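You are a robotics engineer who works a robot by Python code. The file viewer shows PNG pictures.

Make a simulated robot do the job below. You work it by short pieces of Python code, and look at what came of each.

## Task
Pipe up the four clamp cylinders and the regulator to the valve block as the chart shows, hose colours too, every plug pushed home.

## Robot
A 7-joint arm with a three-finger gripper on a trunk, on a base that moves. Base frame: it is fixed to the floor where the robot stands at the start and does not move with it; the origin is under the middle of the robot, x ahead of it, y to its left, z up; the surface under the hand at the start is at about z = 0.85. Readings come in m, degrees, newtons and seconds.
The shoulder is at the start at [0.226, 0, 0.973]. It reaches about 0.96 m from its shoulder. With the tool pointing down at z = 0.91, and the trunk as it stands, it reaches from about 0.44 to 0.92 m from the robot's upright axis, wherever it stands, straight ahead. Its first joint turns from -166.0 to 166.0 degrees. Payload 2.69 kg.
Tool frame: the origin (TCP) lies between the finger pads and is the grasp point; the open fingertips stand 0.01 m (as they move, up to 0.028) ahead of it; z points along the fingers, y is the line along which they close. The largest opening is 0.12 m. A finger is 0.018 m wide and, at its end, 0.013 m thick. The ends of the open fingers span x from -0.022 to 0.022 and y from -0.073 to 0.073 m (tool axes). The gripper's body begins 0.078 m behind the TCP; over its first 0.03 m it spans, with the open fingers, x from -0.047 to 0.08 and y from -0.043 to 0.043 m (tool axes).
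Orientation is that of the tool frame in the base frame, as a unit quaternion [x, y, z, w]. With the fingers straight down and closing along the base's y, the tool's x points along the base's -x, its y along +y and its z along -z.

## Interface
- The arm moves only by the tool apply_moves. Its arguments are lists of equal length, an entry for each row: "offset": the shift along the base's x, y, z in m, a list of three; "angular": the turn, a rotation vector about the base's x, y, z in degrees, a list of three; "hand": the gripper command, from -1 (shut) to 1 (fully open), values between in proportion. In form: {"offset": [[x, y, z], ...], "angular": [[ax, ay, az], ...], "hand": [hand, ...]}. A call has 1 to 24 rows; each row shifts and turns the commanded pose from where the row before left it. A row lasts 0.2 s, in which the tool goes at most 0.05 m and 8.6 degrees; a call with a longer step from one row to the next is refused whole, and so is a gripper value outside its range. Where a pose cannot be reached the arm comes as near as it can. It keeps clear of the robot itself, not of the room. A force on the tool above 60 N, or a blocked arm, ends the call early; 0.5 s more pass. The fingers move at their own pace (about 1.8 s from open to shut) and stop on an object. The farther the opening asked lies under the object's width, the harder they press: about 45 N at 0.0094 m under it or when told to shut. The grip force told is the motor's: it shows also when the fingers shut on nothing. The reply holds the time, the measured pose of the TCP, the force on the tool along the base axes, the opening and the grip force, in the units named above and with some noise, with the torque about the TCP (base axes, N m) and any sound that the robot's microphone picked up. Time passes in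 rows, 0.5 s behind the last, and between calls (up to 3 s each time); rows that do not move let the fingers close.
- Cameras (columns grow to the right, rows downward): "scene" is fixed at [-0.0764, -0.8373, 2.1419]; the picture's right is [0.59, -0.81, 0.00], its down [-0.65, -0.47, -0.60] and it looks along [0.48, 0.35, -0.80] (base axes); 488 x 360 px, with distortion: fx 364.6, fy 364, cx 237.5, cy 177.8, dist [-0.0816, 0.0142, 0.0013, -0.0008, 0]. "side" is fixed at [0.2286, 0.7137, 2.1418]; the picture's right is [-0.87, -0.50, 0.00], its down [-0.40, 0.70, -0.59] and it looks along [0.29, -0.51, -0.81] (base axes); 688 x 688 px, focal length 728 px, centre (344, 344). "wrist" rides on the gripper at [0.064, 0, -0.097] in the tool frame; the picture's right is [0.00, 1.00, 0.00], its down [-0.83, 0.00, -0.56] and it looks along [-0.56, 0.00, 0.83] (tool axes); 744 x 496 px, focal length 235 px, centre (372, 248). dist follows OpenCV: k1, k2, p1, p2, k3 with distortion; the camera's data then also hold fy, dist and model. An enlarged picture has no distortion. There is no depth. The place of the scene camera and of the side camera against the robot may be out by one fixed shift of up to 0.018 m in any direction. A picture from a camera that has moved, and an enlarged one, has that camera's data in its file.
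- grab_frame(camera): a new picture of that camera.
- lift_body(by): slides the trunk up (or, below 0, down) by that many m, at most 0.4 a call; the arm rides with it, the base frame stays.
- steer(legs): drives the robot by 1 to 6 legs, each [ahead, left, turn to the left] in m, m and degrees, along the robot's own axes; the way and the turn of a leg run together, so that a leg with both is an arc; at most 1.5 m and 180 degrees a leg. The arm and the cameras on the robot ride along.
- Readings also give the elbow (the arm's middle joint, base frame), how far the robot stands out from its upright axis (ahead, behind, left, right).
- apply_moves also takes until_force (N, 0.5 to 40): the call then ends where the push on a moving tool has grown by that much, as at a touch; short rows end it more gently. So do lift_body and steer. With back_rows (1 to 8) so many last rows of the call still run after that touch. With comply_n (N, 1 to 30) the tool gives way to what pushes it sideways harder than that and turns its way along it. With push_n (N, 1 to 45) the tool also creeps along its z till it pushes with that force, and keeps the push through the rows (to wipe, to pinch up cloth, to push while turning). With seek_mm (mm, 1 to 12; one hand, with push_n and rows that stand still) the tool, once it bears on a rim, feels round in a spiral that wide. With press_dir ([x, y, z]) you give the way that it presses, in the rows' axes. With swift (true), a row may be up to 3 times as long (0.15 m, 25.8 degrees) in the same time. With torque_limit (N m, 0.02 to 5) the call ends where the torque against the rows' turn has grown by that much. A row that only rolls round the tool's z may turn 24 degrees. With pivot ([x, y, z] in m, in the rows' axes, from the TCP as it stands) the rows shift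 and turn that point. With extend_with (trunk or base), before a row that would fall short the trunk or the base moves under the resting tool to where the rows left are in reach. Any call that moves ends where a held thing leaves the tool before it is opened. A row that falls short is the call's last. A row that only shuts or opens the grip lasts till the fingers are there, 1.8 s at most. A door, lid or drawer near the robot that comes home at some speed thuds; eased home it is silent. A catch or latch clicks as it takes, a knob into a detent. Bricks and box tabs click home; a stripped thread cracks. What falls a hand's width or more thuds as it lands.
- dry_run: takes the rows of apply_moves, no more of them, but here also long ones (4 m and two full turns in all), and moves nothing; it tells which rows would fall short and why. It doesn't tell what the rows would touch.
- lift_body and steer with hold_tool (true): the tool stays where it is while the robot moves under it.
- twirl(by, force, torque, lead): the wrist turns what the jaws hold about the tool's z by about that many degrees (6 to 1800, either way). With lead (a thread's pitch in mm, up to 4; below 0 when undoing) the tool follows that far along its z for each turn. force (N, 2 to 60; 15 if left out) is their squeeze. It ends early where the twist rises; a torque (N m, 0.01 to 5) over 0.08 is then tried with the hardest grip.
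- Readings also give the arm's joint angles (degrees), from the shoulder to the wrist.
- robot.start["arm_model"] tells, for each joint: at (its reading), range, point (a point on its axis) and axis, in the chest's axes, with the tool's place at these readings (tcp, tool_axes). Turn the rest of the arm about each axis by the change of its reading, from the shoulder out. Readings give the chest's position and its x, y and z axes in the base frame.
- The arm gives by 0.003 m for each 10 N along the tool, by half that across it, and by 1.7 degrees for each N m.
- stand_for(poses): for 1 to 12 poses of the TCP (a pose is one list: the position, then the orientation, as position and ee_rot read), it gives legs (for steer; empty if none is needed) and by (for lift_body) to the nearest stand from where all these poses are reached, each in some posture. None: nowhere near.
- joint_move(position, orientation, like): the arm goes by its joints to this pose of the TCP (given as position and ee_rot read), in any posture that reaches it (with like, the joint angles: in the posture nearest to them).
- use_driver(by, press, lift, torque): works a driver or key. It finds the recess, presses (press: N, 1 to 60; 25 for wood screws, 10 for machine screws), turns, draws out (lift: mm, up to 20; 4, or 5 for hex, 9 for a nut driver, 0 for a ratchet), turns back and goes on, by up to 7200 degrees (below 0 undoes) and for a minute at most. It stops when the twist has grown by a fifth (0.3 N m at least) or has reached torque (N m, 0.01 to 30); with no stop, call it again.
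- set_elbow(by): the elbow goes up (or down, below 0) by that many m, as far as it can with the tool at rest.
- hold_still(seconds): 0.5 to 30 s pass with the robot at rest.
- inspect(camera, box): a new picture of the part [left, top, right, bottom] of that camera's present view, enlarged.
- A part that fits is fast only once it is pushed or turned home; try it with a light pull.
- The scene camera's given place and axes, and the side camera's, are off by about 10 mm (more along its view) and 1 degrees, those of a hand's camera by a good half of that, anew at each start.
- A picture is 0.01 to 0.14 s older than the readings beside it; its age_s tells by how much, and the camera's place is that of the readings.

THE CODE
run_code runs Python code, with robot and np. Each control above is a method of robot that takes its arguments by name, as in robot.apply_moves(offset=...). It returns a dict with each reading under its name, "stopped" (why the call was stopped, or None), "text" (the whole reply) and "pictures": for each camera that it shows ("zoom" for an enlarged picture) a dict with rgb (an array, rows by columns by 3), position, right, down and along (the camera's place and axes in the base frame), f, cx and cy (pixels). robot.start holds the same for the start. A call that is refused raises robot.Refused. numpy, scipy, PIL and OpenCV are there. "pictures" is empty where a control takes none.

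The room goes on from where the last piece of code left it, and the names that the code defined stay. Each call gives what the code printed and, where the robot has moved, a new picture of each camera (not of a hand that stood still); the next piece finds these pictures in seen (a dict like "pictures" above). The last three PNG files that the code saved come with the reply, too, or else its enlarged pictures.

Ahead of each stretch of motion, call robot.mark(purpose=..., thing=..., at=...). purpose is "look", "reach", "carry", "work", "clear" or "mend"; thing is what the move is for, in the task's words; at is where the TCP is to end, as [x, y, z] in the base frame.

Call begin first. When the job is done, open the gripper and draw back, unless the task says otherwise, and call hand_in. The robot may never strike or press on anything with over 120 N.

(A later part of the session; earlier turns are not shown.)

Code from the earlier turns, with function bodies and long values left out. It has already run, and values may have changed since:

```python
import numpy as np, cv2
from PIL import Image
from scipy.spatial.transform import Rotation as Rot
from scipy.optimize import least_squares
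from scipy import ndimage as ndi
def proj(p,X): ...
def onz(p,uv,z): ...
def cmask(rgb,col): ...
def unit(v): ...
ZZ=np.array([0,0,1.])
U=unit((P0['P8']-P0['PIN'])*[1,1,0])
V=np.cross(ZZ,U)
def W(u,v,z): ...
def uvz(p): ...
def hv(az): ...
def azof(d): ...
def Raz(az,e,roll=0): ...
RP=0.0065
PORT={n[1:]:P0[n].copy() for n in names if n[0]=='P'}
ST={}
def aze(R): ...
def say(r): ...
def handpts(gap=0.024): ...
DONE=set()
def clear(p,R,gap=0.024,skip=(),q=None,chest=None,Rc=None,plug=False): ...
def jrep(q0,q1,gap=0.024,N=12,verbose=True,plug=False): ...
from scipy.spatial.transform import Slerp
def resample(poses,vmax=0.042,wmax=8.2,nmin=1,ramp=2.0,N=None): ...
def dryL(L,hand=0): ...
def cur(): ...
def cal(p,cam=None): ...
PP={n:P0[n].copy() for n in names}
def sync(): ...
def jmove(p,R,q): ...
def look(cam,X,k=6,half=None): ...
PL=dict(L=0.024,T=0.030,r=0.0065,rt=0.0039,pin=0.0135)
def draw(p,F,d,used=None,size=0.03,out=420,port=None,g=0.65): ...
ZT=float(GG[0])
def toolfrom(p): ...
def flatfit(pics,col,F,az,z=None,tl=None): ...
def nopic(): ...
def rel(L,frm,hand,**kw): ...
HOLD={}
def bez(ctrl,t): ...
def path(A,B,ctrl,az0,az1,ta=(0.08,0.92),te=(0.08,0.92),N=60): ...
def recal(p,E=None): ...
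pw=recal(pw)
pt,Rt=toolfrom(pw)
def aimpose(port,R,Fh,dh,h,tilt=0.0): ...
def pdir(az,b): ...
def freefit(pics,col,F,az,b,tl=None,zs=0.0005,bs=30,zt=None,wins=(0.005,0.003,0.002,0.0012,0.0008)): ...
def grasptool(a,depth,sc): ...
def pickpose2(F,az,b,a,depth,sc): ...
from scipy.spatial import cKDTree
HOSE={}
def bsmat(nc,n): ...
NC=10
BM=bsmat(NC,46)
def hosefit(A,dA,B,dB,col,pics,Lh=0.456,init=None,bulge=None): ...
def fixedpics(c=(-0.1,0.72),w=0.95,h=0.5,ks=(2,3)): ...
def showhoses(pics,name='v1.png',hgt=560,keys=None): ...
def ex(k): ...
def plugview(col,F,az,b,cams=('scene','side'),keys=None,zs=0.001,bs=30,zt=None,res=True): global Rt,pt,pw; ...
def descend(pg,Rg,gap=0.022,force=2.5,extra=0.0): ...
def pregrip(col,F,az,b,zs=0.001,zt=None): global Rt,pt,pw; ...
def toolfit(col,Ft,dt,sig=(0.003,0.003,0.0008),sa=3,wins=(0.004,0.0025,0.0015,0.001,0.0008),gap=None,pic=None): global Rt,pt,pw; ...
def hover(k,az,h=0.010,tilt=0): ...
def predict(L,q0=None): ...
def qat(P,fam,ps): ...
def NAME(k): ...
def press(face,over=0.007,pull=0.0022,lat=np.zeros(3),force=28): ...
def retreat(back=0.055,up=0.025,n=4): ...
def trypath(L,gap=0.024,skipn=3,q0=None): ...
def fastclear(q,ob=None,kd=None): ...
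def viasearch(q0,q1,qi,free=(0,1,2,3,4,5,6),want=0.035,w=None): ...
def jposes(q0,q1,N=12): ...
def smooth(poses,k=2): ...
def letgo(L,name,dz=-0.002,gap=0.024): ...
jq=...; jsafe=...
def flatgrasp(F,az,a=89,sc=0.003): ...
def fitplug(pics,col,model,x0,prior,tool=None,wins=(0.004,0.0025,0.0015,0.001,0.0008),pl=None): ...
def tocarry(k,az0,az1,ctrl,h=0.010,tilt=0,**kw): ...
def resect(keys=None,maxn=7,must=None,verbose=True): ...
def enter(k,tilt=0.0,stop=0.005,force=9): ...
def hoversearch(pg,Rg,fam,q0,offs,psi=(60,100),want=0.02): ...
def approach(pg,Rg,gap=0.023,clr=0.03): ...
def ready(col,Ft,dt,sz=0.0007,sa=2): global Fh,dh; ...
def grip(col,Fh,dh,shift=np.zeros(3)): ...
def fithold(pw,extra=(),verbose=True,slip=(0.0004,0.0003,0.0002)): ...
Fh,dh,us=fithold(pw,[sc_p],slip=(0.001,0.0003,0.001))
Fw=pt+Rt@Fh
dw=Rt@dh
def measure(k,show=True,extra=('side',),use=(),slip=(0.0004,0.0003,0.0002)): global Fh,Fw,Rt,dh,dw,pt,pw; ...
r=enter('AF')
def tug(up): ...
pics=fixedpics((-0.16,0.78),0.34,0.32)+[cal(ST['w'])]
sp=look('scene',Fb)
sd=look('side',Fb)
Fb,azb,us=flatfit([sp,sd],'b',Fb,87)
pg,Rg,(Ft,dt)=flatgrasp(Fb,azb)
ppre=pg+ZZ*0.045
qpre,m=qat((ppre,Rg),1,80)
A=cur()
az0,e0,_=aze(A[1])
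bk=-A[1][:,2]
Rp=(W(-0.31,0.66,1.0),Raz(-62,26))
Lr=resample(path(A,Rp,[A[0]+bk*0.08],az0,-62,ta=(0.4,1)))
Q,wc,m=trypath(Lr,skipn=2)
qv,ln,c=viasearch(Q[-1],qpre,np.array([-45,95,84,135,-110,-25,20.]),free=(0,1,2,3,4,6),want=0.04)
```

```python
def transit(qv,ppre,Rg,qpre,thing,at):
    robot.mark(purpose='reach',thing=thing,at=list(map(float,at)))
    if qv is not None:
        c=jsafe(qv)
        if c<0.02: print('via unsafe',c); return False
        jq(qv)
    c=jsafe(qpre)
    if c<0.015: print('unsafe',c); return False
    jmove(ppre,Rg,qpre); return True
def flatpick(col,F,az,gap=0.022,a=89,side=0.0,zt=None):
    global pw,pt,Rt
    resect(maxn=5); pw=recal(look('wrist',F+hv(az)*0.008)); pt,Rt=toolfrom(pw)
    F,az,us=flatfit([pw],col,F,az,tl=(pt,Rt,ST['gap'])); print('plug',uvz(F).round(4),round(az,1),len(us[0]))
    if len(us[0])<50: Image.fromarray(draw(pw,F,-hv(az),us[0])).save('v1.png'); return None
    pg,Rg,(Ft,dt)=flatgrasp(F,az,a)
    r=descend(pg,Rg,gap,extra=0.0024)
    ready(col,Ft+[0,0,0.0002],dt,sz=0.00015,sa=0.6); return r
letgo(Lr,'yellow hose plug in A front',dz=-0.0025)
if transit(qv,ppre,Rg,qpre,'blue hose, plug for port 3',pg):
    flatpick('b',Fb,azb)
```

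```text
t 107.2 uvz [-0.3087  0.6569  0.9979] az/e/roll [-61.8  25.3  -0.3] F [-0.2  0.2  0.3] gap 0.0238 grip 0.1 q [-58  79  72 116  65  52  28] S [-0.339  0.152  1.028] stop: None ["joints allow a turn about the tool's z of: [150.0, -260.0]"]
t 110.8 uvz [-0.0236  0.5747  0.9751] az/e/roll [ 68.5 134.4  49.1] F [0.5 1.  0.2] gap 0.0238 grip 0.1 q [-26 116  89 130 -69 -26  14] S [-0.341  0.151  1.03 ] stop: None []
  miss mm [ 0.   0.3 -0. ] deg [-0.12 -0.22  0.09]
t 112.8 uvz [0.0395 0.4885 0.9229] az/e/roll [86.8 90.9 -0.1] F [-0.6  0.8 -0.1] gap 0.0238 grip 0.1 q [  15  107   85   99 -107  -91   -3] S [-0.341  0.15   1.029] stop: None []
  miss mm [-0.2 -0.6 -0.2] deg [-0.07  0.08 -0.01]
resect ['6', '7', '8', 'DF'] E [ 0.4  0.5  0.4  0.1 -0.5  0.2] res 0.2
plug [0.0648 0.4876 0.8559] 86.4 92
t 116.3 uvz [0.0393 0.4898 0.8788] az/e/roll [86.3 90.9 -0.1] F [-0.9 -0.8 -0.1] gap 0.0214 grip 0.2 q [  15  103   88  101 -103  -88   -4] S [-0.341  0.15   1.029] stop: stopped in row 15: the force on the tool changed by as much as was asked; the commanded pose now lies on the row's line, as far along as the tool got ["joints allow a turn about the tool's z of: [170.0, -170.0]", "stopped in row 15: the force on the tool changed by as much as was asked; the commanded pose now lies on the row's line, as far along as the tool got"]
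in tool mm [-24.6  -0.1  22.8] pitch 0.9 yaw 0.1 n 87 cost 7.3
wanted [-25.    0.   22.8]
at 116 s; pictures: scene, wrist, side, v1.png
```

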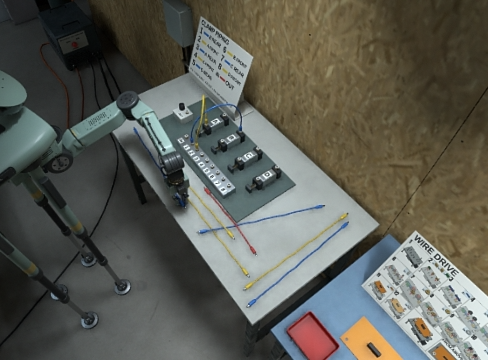

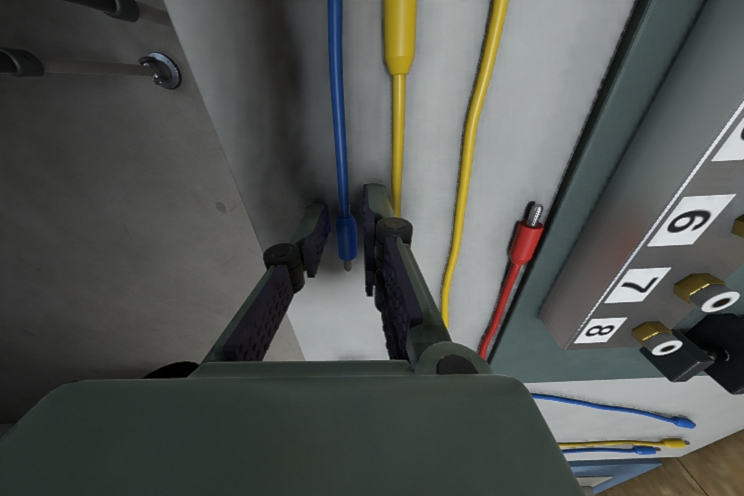

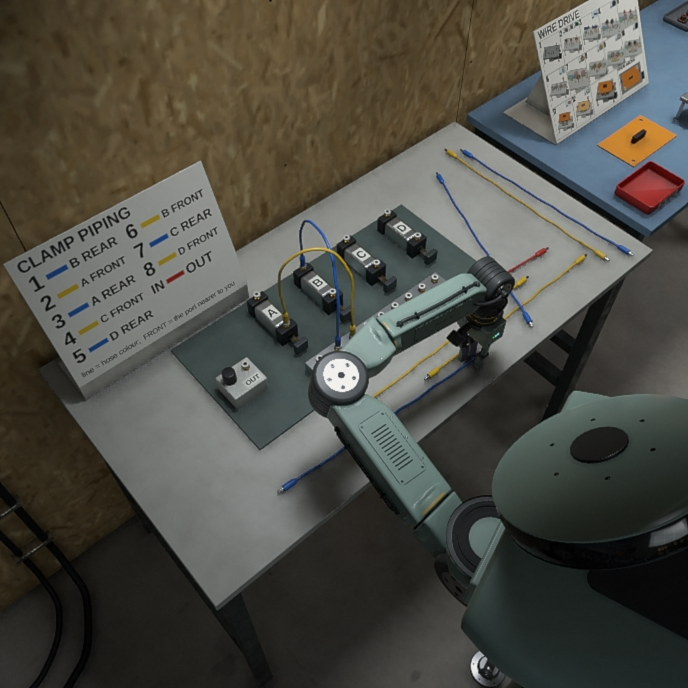

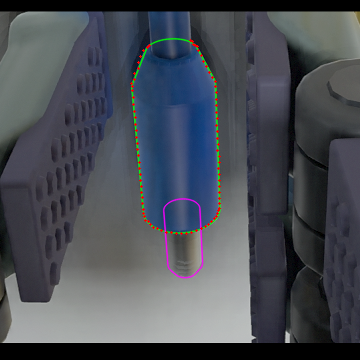

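```python
HOLD.pop('x',None); grip('b',Fh,dh)
az0=aze(ST['R'])[0]
A,B,L,wc=tocarry('3',az0,-8,lambda a,b:[a+ZZ*0.11,b+ZZ*0.06-V*0.06+U*0.01],ta=(0.05,0.78),te=(0.08,0.85))
tx=dryL(L); print(tx)
if wc[0]>10 and tx.startswith('every'):
    robot.mark(purpose='carry',thing='blue hose plug to port 3',at=(B[0]-ZZ*0.023).tolist())
    rel(L,A,-1); measure('3')
```

```text
t 117.5 uvz [0.039  0.4894 0.8786] az/e/roll [86.3 90.9 -0.1] F [-0.6  0.1 -0.5] gap 0.0129 grip 44.7 q [  15  103   88  101 -103  -88   -4] S [-0.341  0.15   1.029] stop: None ['mean force: [-0.02, 0.24, -0.06]', "joints allow a turn about the tool's z of: [170.0, -170.0]"]
in tool mm [-24.9  -0.1  22.7] pitch 0.5 yaw -0.4 n 41 cost 5.3
rows 20 end q [  7. 124. 126. 132. -14. -95.  42.] worst (29, 'fing', 'p2', 17) margin -5 elbow [-0.375  0.459  1.216]
pin clear mm 17
every row is in reach
t 121.8 uvz [-0.0941  0.6589  0.9516] az/e/roll [-8.2  0.3  0.3] F [-1.   0.3  0.3] gap 0.0129 grip 45.4 q [ -4 107 112 132  -3 -98  62] S [-0.339  0.151  1.029] stop: None ["joints allow a turn about the tool's z of: [130.0, -320.0]"]
resect ['5', 'IN', '6', '7', '8'] E [ 0.8  1.1 -0.4 -0.4 -0.2  0.1] res 0.2
slip mm [0.33 0.03 0.04] pitch -0.8 yaw -0.4 n [47]
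tool [-0.0942  0.6578  0.9509] [-8.2  0.5  0.4] tip-port [ 0.2 -3.2  9.5] face-port [ 0.3 -2.9 22.7] dir [-0.003 -0.022 -1.   ]
at 122 s; pictures: scene, wrist, side, v1.png
```

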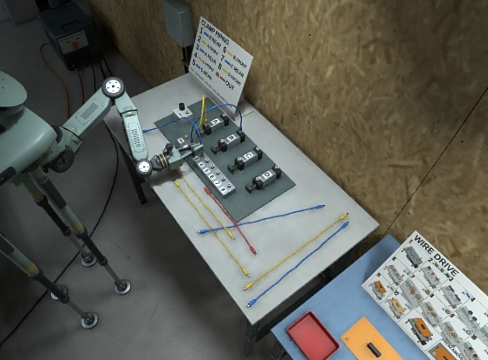

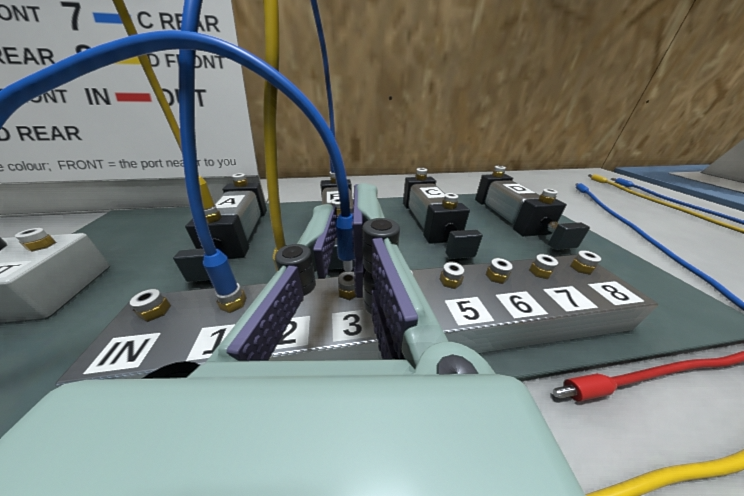

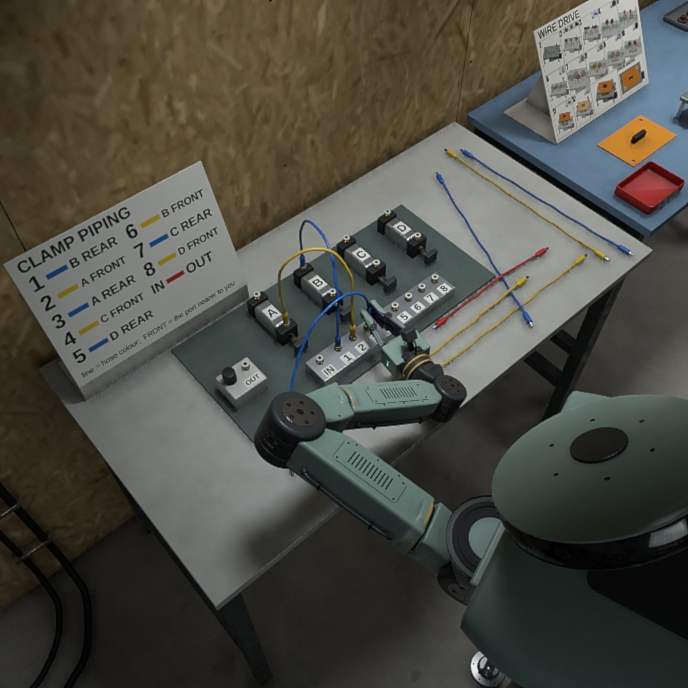

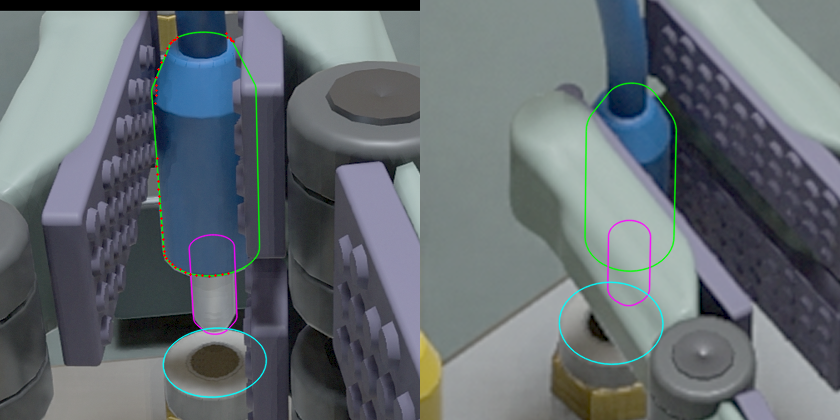

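```python
def seat(k,extra=('side',),**kw):
    r=enter(k,**kw)
    if not r['stopped']:
        f=uvz(r['contact_force']); lat=np.clip(W(f[0],f[1],0)*0.00025,-0.001,0.001) if np.hypot(f[0],f[1])>2 else np.zeros(3)
        r=press(0.005,pull=0.003,lat=lat)
    measure(k,extra=extra); return r
r=seat('3')
Fg=W(-0.43,0.54,0.858); a=look('scene',Fg); Image.fromarray(a['rgb']).save('v2.png')
```

```text
{'fing': (13, 'p2')}
t 123.8 uvz [-0.0956  0.6597  0.935 ] az/e/roll [-8.2 -0.9  0.5] F [ 0.3 -2.5  4.4] gap 0.0129 grip 45.3 q [ -3 105 115 131   1 -99  60] S [-0.339  0.151  1.029] stop: None ["joints allow a turn about the tool's z of: [130.0, -320.0]"]
t 127.0 uvz [-0.0949  0.661   0.9292] az/e/roll [-8.1 -0.2  0.5] F [ 2.1 -1.4 -6.3] gap 0.0129 grip 44.9 q [ -3 105 116 131   1 -98  60] S [-0.339  0.152  1.029] stop: None ['mean force: [-1.48, -1.64, -4.99]', "joints allow a turn about the tool's z of: [130.0, -320.0]", 'heard: snap']
resect ['5', 'IN', '6', '7', '8'] E [ 0.   1.3 -0.2 -0.4  0.1  0.2] res 0.1
slip mm [0.33 0.15 0.04] pitch -3.0 yaw -1.0 n [46]
tool [-0.0943  0.6596  0.9289] [-8.3 -0.2  0.6] tip-port [ -0.1  -2.1 -12.2] face-port [ 0.1 -1.5  1. ] dir [-0.014 -0.047 -0.999]
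at 127 s; pictures: scene, wrist, side, v1.png, v2.png
```

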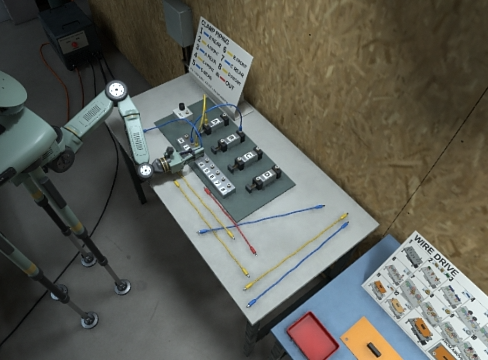

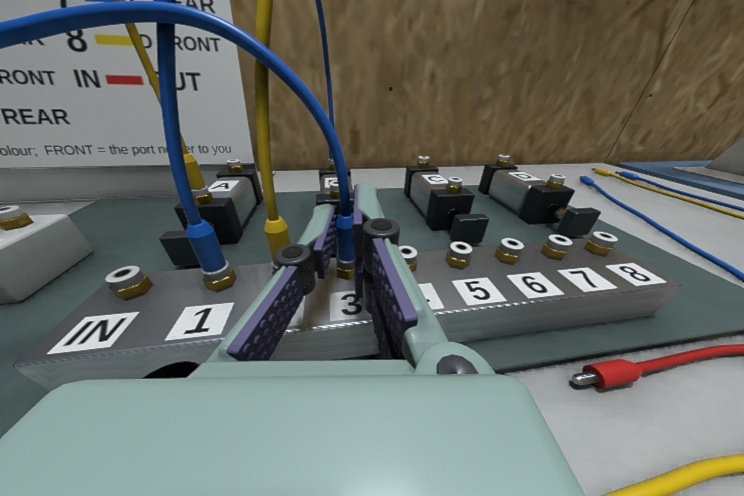

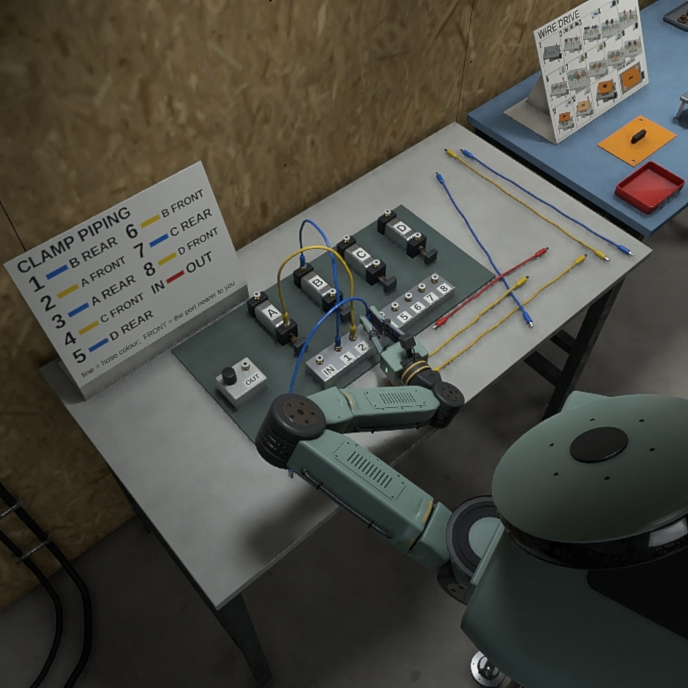

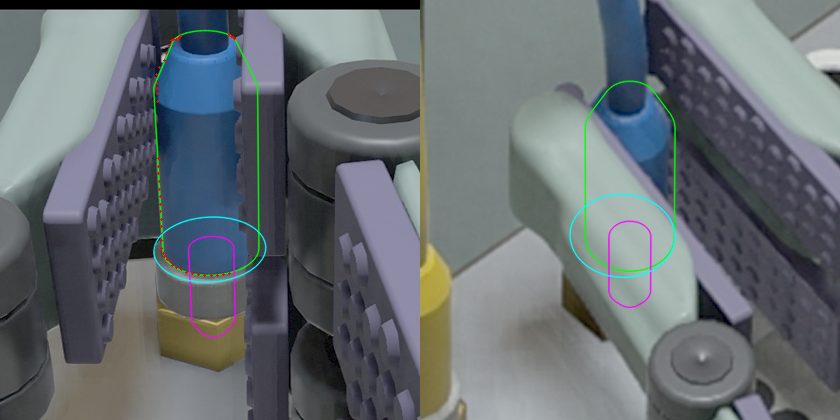

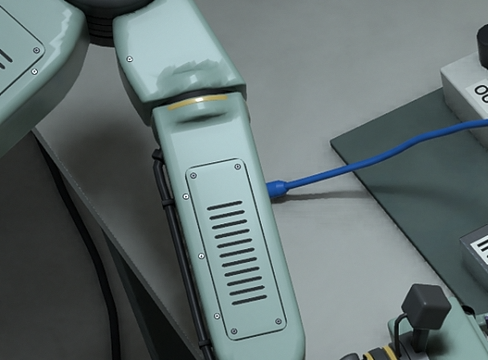

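```python
DONE.add('3'); AIMB=[0.0012,0.0009]
def enter(k,tilt=0.0,stop=0.005,force=9):
    hz=unit(Rt[:,2]*[1,1,0]); P=PORT[k]-hz*AIMB[0]+ZZ*AIMB[1]
    B=aimpose(P,Rt,Fh,dh,0.0,tilt); h0=(Fw+dw*PL['pin']-P)[2]
    home=aimpose(P,Rt,Fh,dh,-PL['pin'],tilt); robot.mark(purpose='work',thing='push plug home in '+NAME(k),at=home[0].tolist())
    hs=list(np.linspace(h0,0.003,max(2,int(np.ceil((h0-0.003)/0.004)))+1)[1:])+list(np.linspace(0.003,stop-PL['pin'],7)[1:])
    n=len(hs)-6; sl=Slerp([0,1],Rot.from_matrix([Rt,B[1]])); tip0=Fw+dw*PL['pin']; T=Fh+dh*PL['pin']; L=[]
    for i,h in enumerate(hs):
        t=min(1,(i+1)/n); R=sl(t).as_matrix(); tip=tip0+(P-tip0)*t; tip[2]=P[2]+h; L.append((tip-R@T,R))
    c=clear(home[0],home[1],0.013,[k]); print({a:b for a,b in c.items() if b[0]<15})
    return rel(L,(pt,Rt),-1,until_force=force)
def backoff(name,dz=-0.002,back=0.055,up=0.025):
    A=cur(); hz=unit(A[1][:,2]*[1,1,0]); az0,e0,_=aze(A[1])
    Rp=(A[0]-hz*back+ZZ*up,Raz(az0,e0+2)); Lr=resample(path(A,Rp,[A[0]-hz*back*0.64],az0,az0),vmax=0.03); print(predict(Lr)[-1].round())
    return letgo(Lr,name,dz=dz)
def autoplug(col,Fg,toward,cams=('scene','side'),b0=20):
    """find a barrel near Fg in the fixed cameras; its hose leaves toward the point `toward`"""
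    ps=[];init=[]
    for c in cams:
        p=look(c,Fg); sc=p['f']/((Fg-p['position'])@p['along']); m=ndi.binary_fill_holes(cmask(p['rgb'],col)>0.15).astype(np.uint8); k=int(0.0095*sc)|1
        o=cv2.morphologyEx(m,cv2.MORPH_OPEN,cv2.getStructuringElement(cv2.MORPH_ELLIPSE,(k,k))); lab,n=ndi.label(o); uv=proj(p,Fg)[0]; bst=None
        for i in range(1,n+1):
            yy,xx=np.nonzero(lab==i); ce=np.array([xx.mean(),yy.mean()])+.5; dist=np.linalg.norm(ce-uv)/sc; ar=len(xx)/sc**2
            if dist<0.06 and 2.0e-4<ar<5e-4 and (bst is None or dist<bst[0]): bst=(dist,ce,np.linalg.eigh(np.cov(xx,yy))[1][:,1],ar)
        if bst is None: continue
        _,ce,ax_,ar=bst; z=ZT+0.0065+0.013*np.sin(np.radians(b0)); X=onz(p,ce,z); d=unit(onz(p,ce+ax_*10,z)-X)
        if d@(toward-X)<0: ax_=-ax_
        Xr=onz(p,ce+ax_*0.012*sc,z+0.012*np.sin(np.radians(b0))); azz=azof(Xr-X); init.append((X+pdir(azz,b0)*0.0135,azz)); ps.append(p); print(c,uvz(init[-1][0]).round(3),round(azz),round(ar*1e6))
    if not ps: print('not seen'); return None
    F,az,b,us=freefit(ps,col,init[0][0],init[0][1],b0,bs=12,wins=(0.007,0.005,0.003,0.002,0.0012,0.0008))
    Image.fromarray(np.hstack([draw(p,F,pdir(az,b),u,out=300) for p,u in zip(ps,us)])).save('v2.png'); return F,az,b
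backoff('blue hose plug in port 3')
F,az,b=autoplug('b',W(-0.425,0.55,0.858),PORT['3'])
```

```text
[  -4.  107.  110.  141.   -5. -106.   63.]
t 129.0 uvz [-0.1035  0.6056  0.9545] az/e/roll [-8.1  1.1 -0.1] F [ 0.2 -0.2 -0.3] gap 0.024 grip 0.1 q [  -4  106  111  140   -4 -106   63] S [-0.339  0.151  1.03 ] stop: None ["joints allow a turn about the tool's z of: [130.0, -320.0]"]
scene [-0.416  0.539  0.856] -37 402
plug [-0.4167  0.539   0.8563] az -39.0 tilt 20.2 low mm -0.0 n [92] cost 2.9
at 129 s; pictures: scene, wrist, side, v2.png
```

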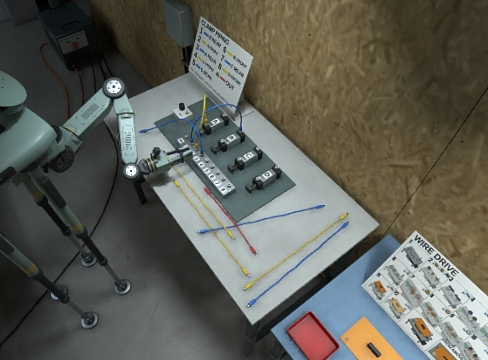

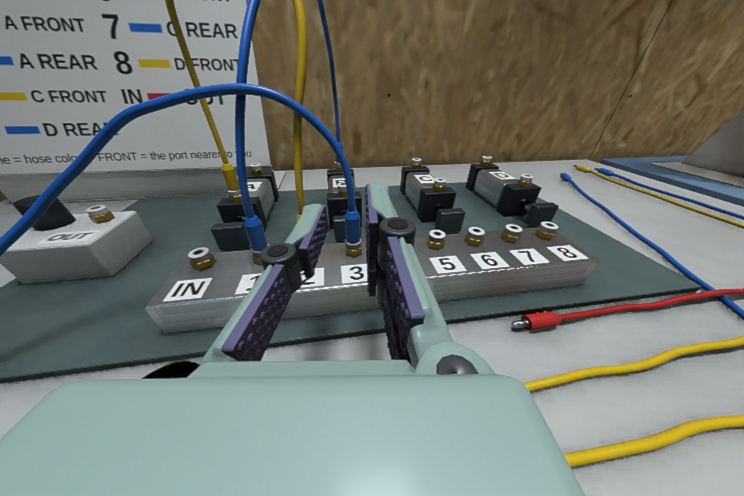

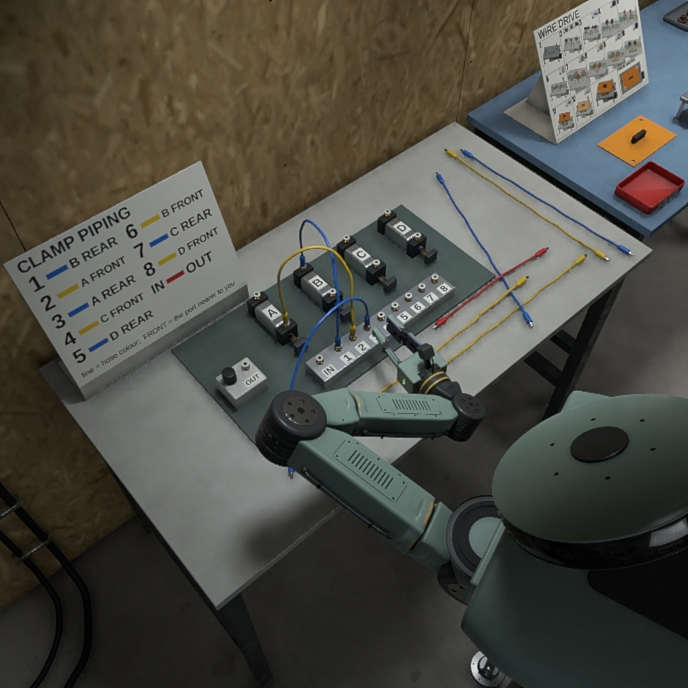

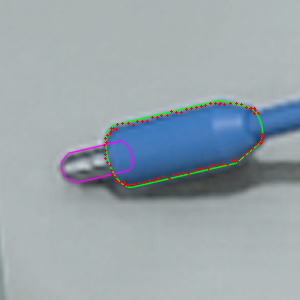

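```python
def tiltpick(col,key,F,az,b,fam,GT=(74,0.0047,0.003),offs=None,thing='',psi=(60,100),box=None):
    global pg,Rg,Ft,dt
    d=pdir(az,b); c=(uvz(F)+uvz(PORT[key]))[:2]/2; ext=np.abs(uvz(F)-uvz(PORT[key]))[:2]+0.12
    pics=fixedpics(c,*ext)+[cal(ST['w'])]; HOSE[key]=hosefit(*ex(key),F-d*PL['T'],-d,col,pics); print(uvz(HOSE[key][::9]).round(3).tolist())
    pg,Rg=pickpose2(F,az,b,*GT)
    o=hoversearch(pg,Rg,fam,ST['q'],offs or [W(du,dv,h) for h in (0.06,0.09) for dv in (0,-0.03,-0.06) for du in (0,)],psi=psi)
    if o[1]<0.015 or o[2]>0.195: nopic(); return None
    robot.mark(purpose='reach',thing=thing,at=pg.tolist())
    jmove(o[4],Rg,o[5]); F2,az2,b2=plugview(col,F,az,b,cams=('scene',),bs=5,res=False)
    if np.linalg.norm(F2-F)>0.006: print('moved'); return F2,az2,b2
    pg,Rg=pickpose2(F2,az2,b2,*GT); Ft,dt=grasptool(*GT); c=clear(pg,Rg,0.022); print({k:v for k,v in c.items() if v[0]<20})
    if c['fing'][0]<1: return F2,az2,b2
    approach(pg,Rg); ready(col,Ft,dt); return F2,az2,b2
F,az,b=tiltpick('b','3',F,az,b,0,thing='blue hose, plug for A rear')
```

```text
[[-0.091, 0.683, 0.933], [-0.126, 0.689, 1.011], [-0.215, 0.687, 1.01], [-0.288, 0.669, 0.959], [-0.347, 0.626, 0.904], [-0.399, 0.561, 0.866]]
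hover clear 0.03 dev 0.134 offset [0.   0.   0.06] [-56. 108.  77. 119.  68.  88.  -9.]
t 133.7 uvz [-0.4036  0.5561  0.9424] az/e/roll [-39.1  85.7  -0. ] F [-0.2 -1.   0.6] gap 0.024 grip 0.2 q [-56 108  77 119  68  88  -8] S [-0.339  0.151  1.03 ] stop: None []
  miss mm [-1.4 -0.8  0.3] deg [ 0.12 -0.09 -0.09]
plug [-0.4177  0.538   0.8558] az -37.1 tilt 17.7 low mm 0.0 n [86, 91] cost 11.0
{'fing': (3, 'table')}
t 135.6 uvz [-0.4026  0.5574  0.8807] az/e/roll [-36.8  88.3   0. ] F [-0.1 -0.6 -0.6] gap 0.0231 grip 0.0 q [-54 106  85 121  74  84 -12] S [-0.339  0.151  1.03 ] stop: None ["joints allow a turn about the tool's z of: [180.0, -160.0]"]
in tool mm [-24.1  -0.6  23.6] pitch 17.6 yaw -0.5 n 76 cost 6.3
wanted [-24.9   0.   24.1]
at 136 s; pictures: scene, wrist, side, v1.png
```

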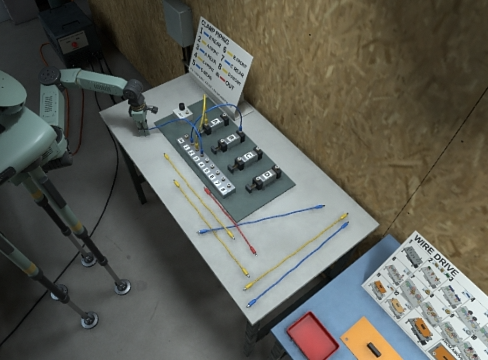

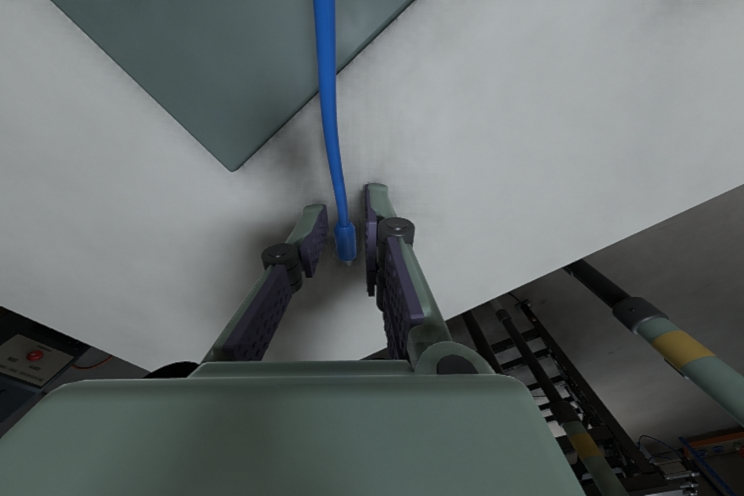

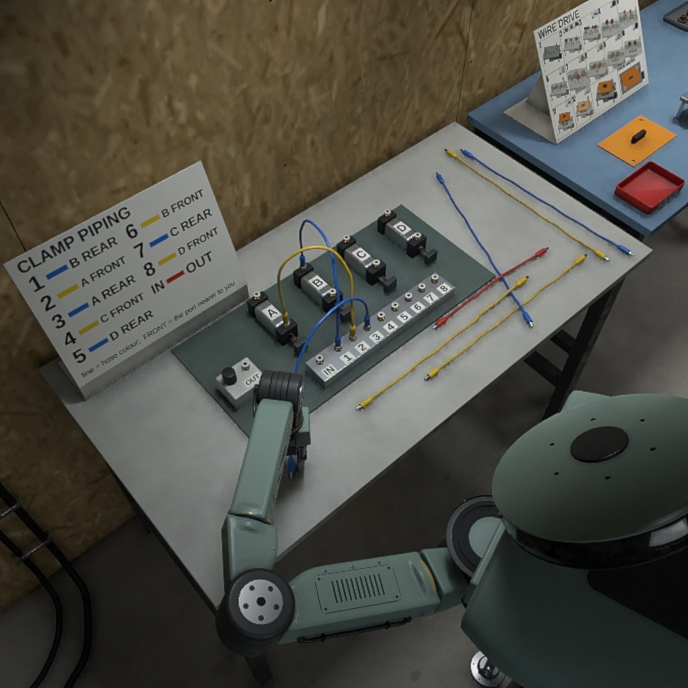

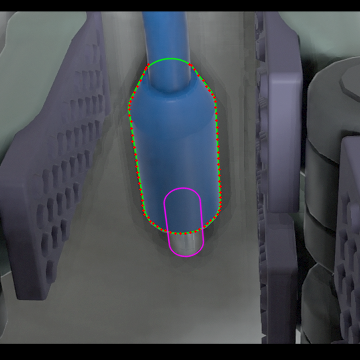

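```python
HOLD.pop('x',None); grip('b',Fh,dh,shift=np.array([0.0006,-0.0005,0]))
def elastica(A,dA,B,dB,x0=None,Lh=0.456):
    h=Lh/(NC-3)/3; M=bsmat(NC,24)
    def ctrl(x): return np.vstack([A,A+dA*h,x.reshape(-1,3),B+dB*h,B])
    if x0 is None:
        k=max(0.08,(Lh-np.linalg.norm(B-A)*0.6)*0.6); x0=np.array([bez([A,A+dA*k,B+dB*k,B],t) for t in np.linspace(0,1,NC)[2:-2]]).ravel()
    def rs(x):
        X=M@ctrl(x); D=np.diff(X,axis=0); l=np.linalg.norm(D,axis=1); return np.r_[(l-Lh/23)/0.001,np.diff(D/l[:,None],axis=0).ravel()*4]
    s=least_squares(rs,x0,x_scale=0.01,max_nfev=30); return BM@ctrl(s.x),s.x,s.cost
def hosepath(key,L,step=1):
    x=None; out=[]
    for n,(p,R) in list(enumerate(L))[::step]:
        d=R@HOLD['d']; X,x,c=elastica(*ex(key),p+R@HOLD['F']-d*PL['T'],-d,x); g=[]
        for h,Y in HOSE.items():
            if h==key: continue
            D=np.linalg.norm(X[:,None,:2]-Y[None,:,:2],axis=2); D[:3]=9; near=D<0.012
            if near.any(): g.append((h,round((X[:,None,2]-Y[None,:,2])[near].min()*1000)))
        hp=np.vstack(list(handpts(0.013).values())[1:])@R.T+p
        out.append(X); print(n,uvz(p).round(2),np.round(aze(R)[:2]),'top',round(X[:,2].max(),3),'bend',round(c,1),'over',g,'own hose to hand',round(cKDTree(X).query(hp)[0].min()*1000))
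    return out
az0=aze(ST['R'])[0]; H3=HOSE.pop('3')
A,B,L,wc=tocarry('AR',az0,-70,lambda a,b:[a+ZZ*0.16,W(-0.36,0.60,1.24),W(-0.29,0.80,1.28),W(-0.26,0.885,1.16),b+ZZ*0.10],ta=(0.1,0.8),te=(0.15,0.9))
hosepath('3',L);
```

```text
t 136.9 uvz [-0.4026  0.5582  0.8807] az/e/roll [-36.8  88.3   0. ] F [-0.7  0.7 -0.3] gap 0.0129 grip 45.1 q [-54 106  85 121  74  84 -12] S [-0.339  0.151  1.03 ] stop: None ['mean force: [-0.22, 0.06, 0.05]', "joints allow a turn about the tool's z of: [180.0, -160.0]"]
in tool mm [-24.7  -0.5  23.6] pitch 17.2 yaw -2.3 n 47 cost 9.0
rows 21 end q [-14.  76.  59.  53.  58.  65.  61.] worst (25, 'fing', 'chart', 18) margin 5 elbow [-0.5    0.468  0.963]
pin clear mm 21
0 [-0.4   0.56  0.89] [-37.  88.] top 1.032 bend 3.5 over [('1', 35), ('2', 1)] own hose to hand 26
1 [-0.4   0.56  0.92] [-37.  88.] top 1.045 bend 3.3 over [('1', 33), ('2', -6)] own hose to hand 29
2 [-0.4   0.56  0.96] [-37.  88.] top 1.063 bend 3.0 over [('1', 27), ('2', -5)] own hose to hand 34
3 [-0.39  0.57  0.99] [-37.  88.] top 1.081 bend 2.8 over [('1', 31), ('2', -12)] own hose to hand 39
4 [-0.39  0.58  1.03] [-38.  88.] top 1.099 bend 2.6 over [('1', 36), ('2', -11)] own hose to hand 45
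5 [-0.38  0.59  1.06] [-39.  86.] top 1.119 bend 2.5 over [('1', 40), ('2', -3)] own hose to hand 53
6 [-0.37  0.61  1.1 ] [-41.  83.] top 1.139 bend 2.4 over [('1', 51), ('2', -1)] own hose to hand 63
7 [-0.36  0.63  1.13] [-43.  79.] top 1.159 bend 2.3 over [('1', 55), ('2', 8)] own hose to hand 73
8 [-0.35  0.65  1.15] [-46.  75.] top 1.178 bend 2.4 over [('1', 59), ('2', 18)] own hose to hand 82
9 [-0.34  0.68  1.17] [-48.  70.] top 1.194 bend 2.6 over [('1', 71), ('2', 28)] own hose to hand 87
10 [-0.32  0.72  1.19] [-52.  64.] top 1.207 bend 2.9 over [('1', 75), ('2', 39)] own hose to hand 88
11 [-0.31  0.75  1.19] [-55.  57.] top 1.215 bend 3.3 over [('1', 78), ('2', 57)] own hose to hand 89
12 [-0.29  0.79  1.18] [-59.  50.] top 1.216 bend 3.8 over [('1', 81), ('2', 88)] own hose to hand 89
13 [-0.28  0.82  1.17] [-62.  42.] top 1.211 bend 4.0 over [('1', 76)] own hose to hand 88
14 [-0.27  0.84  1.15] [-65.  35.] top 1.2 bend 4.1 over [('1', 70)] own hose to hand 87
15 [-0.26  0.86  1.12] [-68.  29.] top 1.184 bend 4.0 over [('1', 60)] own hose to hand 87
16 [-0.25  0.88  1.08] [-70.  23.] top 1.167 bend 3.9 over [('1', 46), ('2', 25)] own hose to hand 84
17 [-0.24  0.89  1.05] [-70.  19.] top 1.149 bend 3.7 over [('1', 34), ('2', 6)] own hose to hand 81
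18 [-0.24  0.89  1.01] [-70.  17.] top 1.131 bend 3.7 over [('1', 15), ('2', -6)] own hose to hand 77
19 [-0.24  0.89  0.98] [-70.  17.] top 1.117 bend 3.6 over [('1', 4), ('2', -17)] own hose to hand 74
20 [-0.24  0.89  0.97] [-70.  17.] top 1.112 bend 3.6 over [('1', 3), ('2', -24)] own hose to hand 74
at 137 s; pictures: scene, wrist, side, v1.png
```

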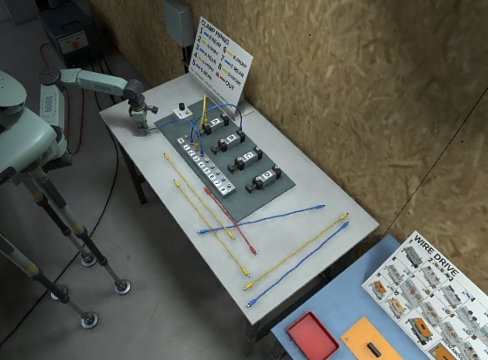

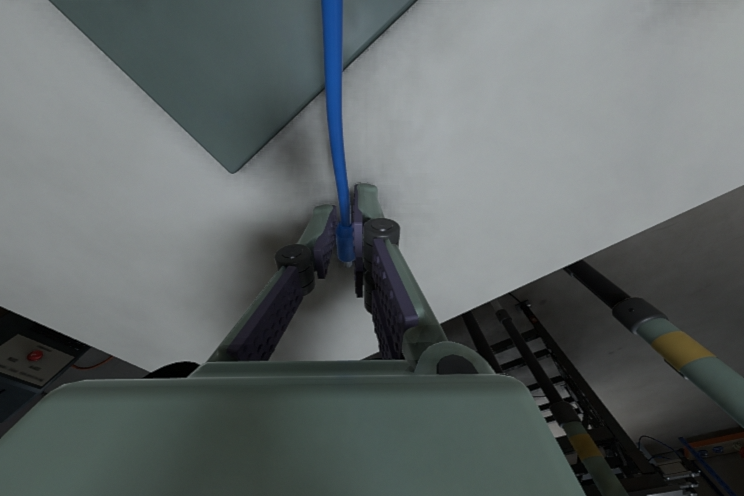

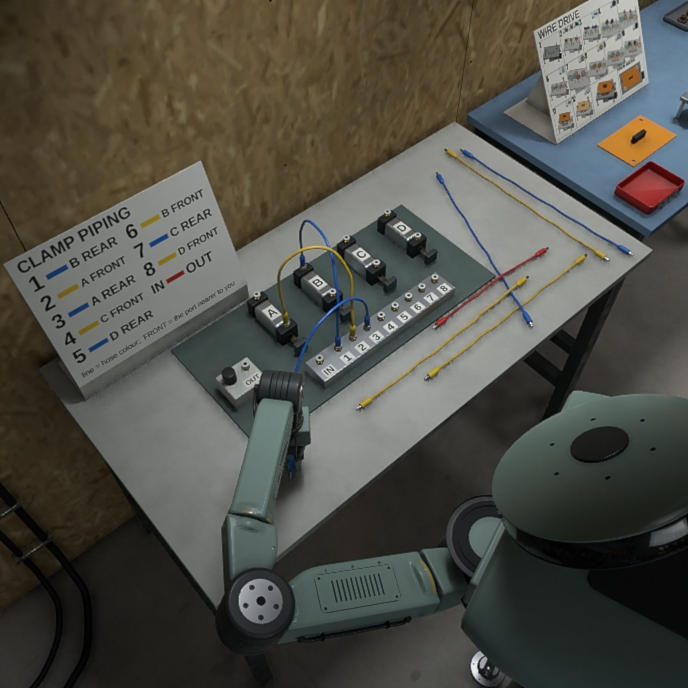

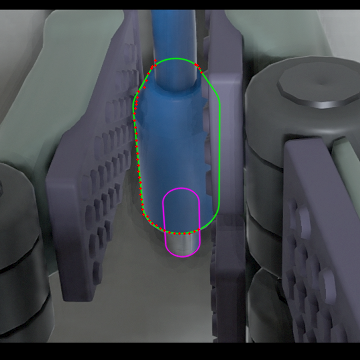

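```python
A,B,L,wc=tocarry('AR',az0,-69,lambda a,b:[a+ZZ*0.15,W(-0.36,0.61,1.20),W(-0.29,0.80,1.24),W(-0.26,0.88,1.14),b+ZZ*0.09],h=0.012,ta=(0.1,0.8),te=(0.12,0.88))
hosepath('3',L,3)
Q=predict(L+[(B[0]-ZZ*0.026,B[1])]); c=clear(B[0]-ZZ*0.026,B[1],0.013,['AR'],Q[-1]); print({k:v for k,v in c.items() if v[0]<45})
tx=dryL(L); print(tx)
if wc[0]>15 and tx.startswith('every') and c['elb'][0]>25:
    robot.mark(purpose='carry',thing='blue hose plug to A rear',at=(B[0]-ZZ*0.025).tolist())
    rel(L,A,-1); print(uvz(ST['r']['elbow']).round(3)); measure('AR',extra=('side','scene'))
```

```text
rows 20 end q [-14.  76.  59.  55.  59.  64.  60.] worst (25, 'fing', 'chart', 17) margin 8 elbow [-0.503  0.466  0.96 ]
pin clear mm 22
0 [-0.4   0.56  0.89] [-37.  88.] top 1.032 bend 3.5 over [('1', 35), ('2', 1)] own hose to hand 26
3 [-0.39  0.57  0.99] [-37.  88.] top 1.08 bend 2.9 over [('1', 32), ('2', -12)] own hose to hand 38
6 [-0.37  0.62  1.09] [-42.  79.] top 1.139 bend 2.5 over [('1', 52), ('2', -1)] own hose to hand 63
9 [-0.33  0.7   1.15] [-50.  64.] top 1.186 bend 2.9 over [('1', 64), ('2', 37)] own hose to hand 86
12 [-0.29  0.8   1.15] [-60.  43.] top 1.201 bend 3.9 over [('1', 78), ('2', 105)] own hose to hand 88
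15 [-0.25  0.87  1.08] [-69.  23.] top 1.167 bend 3.9 over [('1', 47), ('2', 26)] own hose to hand 84
18 [-0.24  0.89  0.98] [-69.  17.] top 1.118 bend 3.6 over [('1', 5), ('2', -16)] own hose to hand 74
{'fing': (14, 'blk2'), 'body': (35, 'chart'), 'neck': (44, 'knob'), 'elb': (32, 'table')}
every row is in reach
t 141.3 uvz [-0.239   0.8949  0.9717] az/e/roll [-69.1  17.1   2. ] F [-0.  -0.6  0.5] gap 0.0129 grip 44.7 q [-13  75  56  53  62  66  60] S [-0.339  0.151  1.03 ] stop: None ["joints allow a turn about the tool's z of: [110.0, -260.0]"]
[-0.499  0.469  0.958]
resect ['AR', 'BF', 'CR', 'CF', '5', '6'] E [-0.1 -0.4  0.7  0.7  1.2  0.5] res 1.1
slip mm [0.06 0.16 0.03] pitch 16.8 yaw -2.4 n [44]
tool [-0.2388  0.8949  0.9718] [-69.1  17.3   2.1] tip-port [-1.8  2.6 11.7] face-port [-1.7  2.5 24.9] dir [-0.01   0.002 -1.   ]
at 141 s; pictures: scene, wrist, side, v1.png
```

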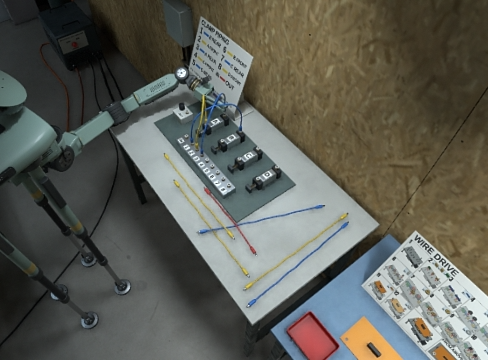

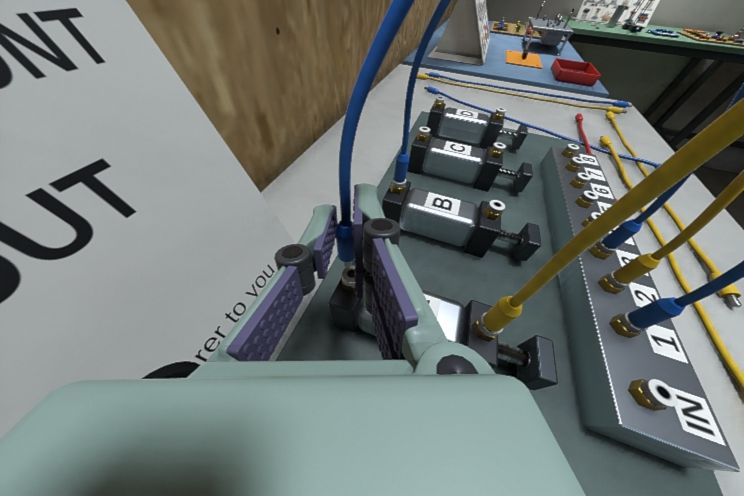

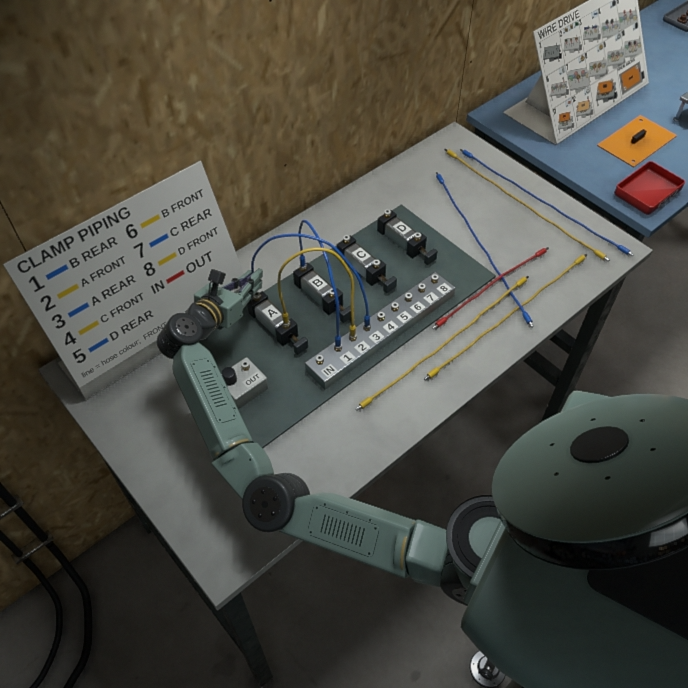

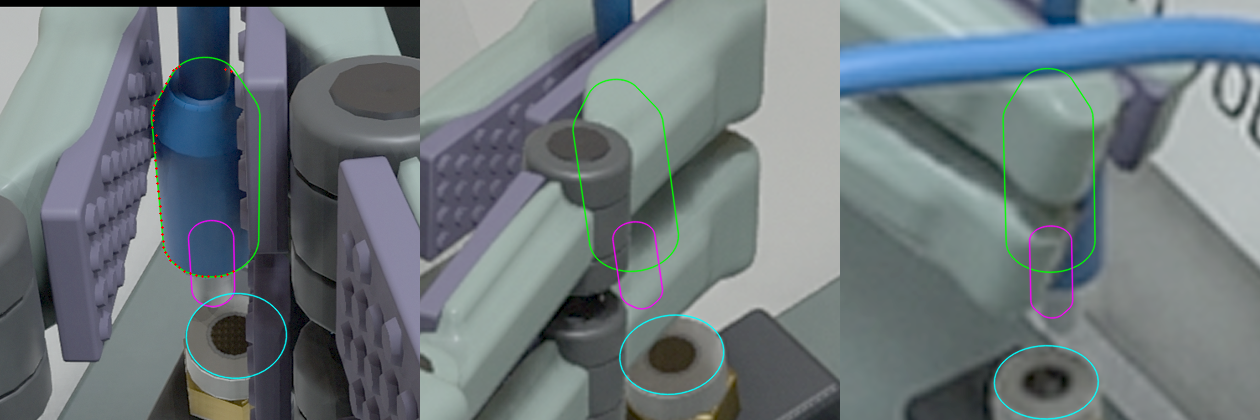

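```python
r=seat('AR',extra=('side','scene'))
```

```text
{}
t 143.2 uvz [-0.2378  0.8908  0.9544] az/e/roll [-68.8  16.3   2.2] F [-0.8  5.1  4.5] gap 0.0129 grip 44.5 q [-14  73  56  56  62  64  61] S [-0.339  0.151  1.03 ] stop: None ["joints allow a turn about the tool's z of: [110.0, -270.0]"]
t 146.4 uvz [-0.2379  0.8913  0.9495] az/e/roll [-68.9  16.8   2.5] F [-0.6  0.9 -3.3] gap 0.0129 grip 44.6 q [-14  73  56  55  62  64  61] S [-0.339  0.151  1.029] stop: None ['mean force: [1.77, 1.23, -2.65]', "joints allow a turn about the tool's z of: [110.0, -270.0]", 'heard: snap']
resect ['BF', 'CR', '5', 'CF', '6'] E [-1.7  0.2  0.3 -0.   0.  -0.4] res 0.3
slip mm [0.15 0.16 0.03] pitch 15.6 yaw -3.2 n [42]
tool [-0.2381  0.8917  0.949 ] [-68.9  16.8   2.5] tip-port [ -1.5  -0.5 -10.9] face-port [-1.1 -0.6  2.3] dir [-0.025  0.002 -1.   ]
at 146 s; pictures: scene, wrist, side, v1.png
```

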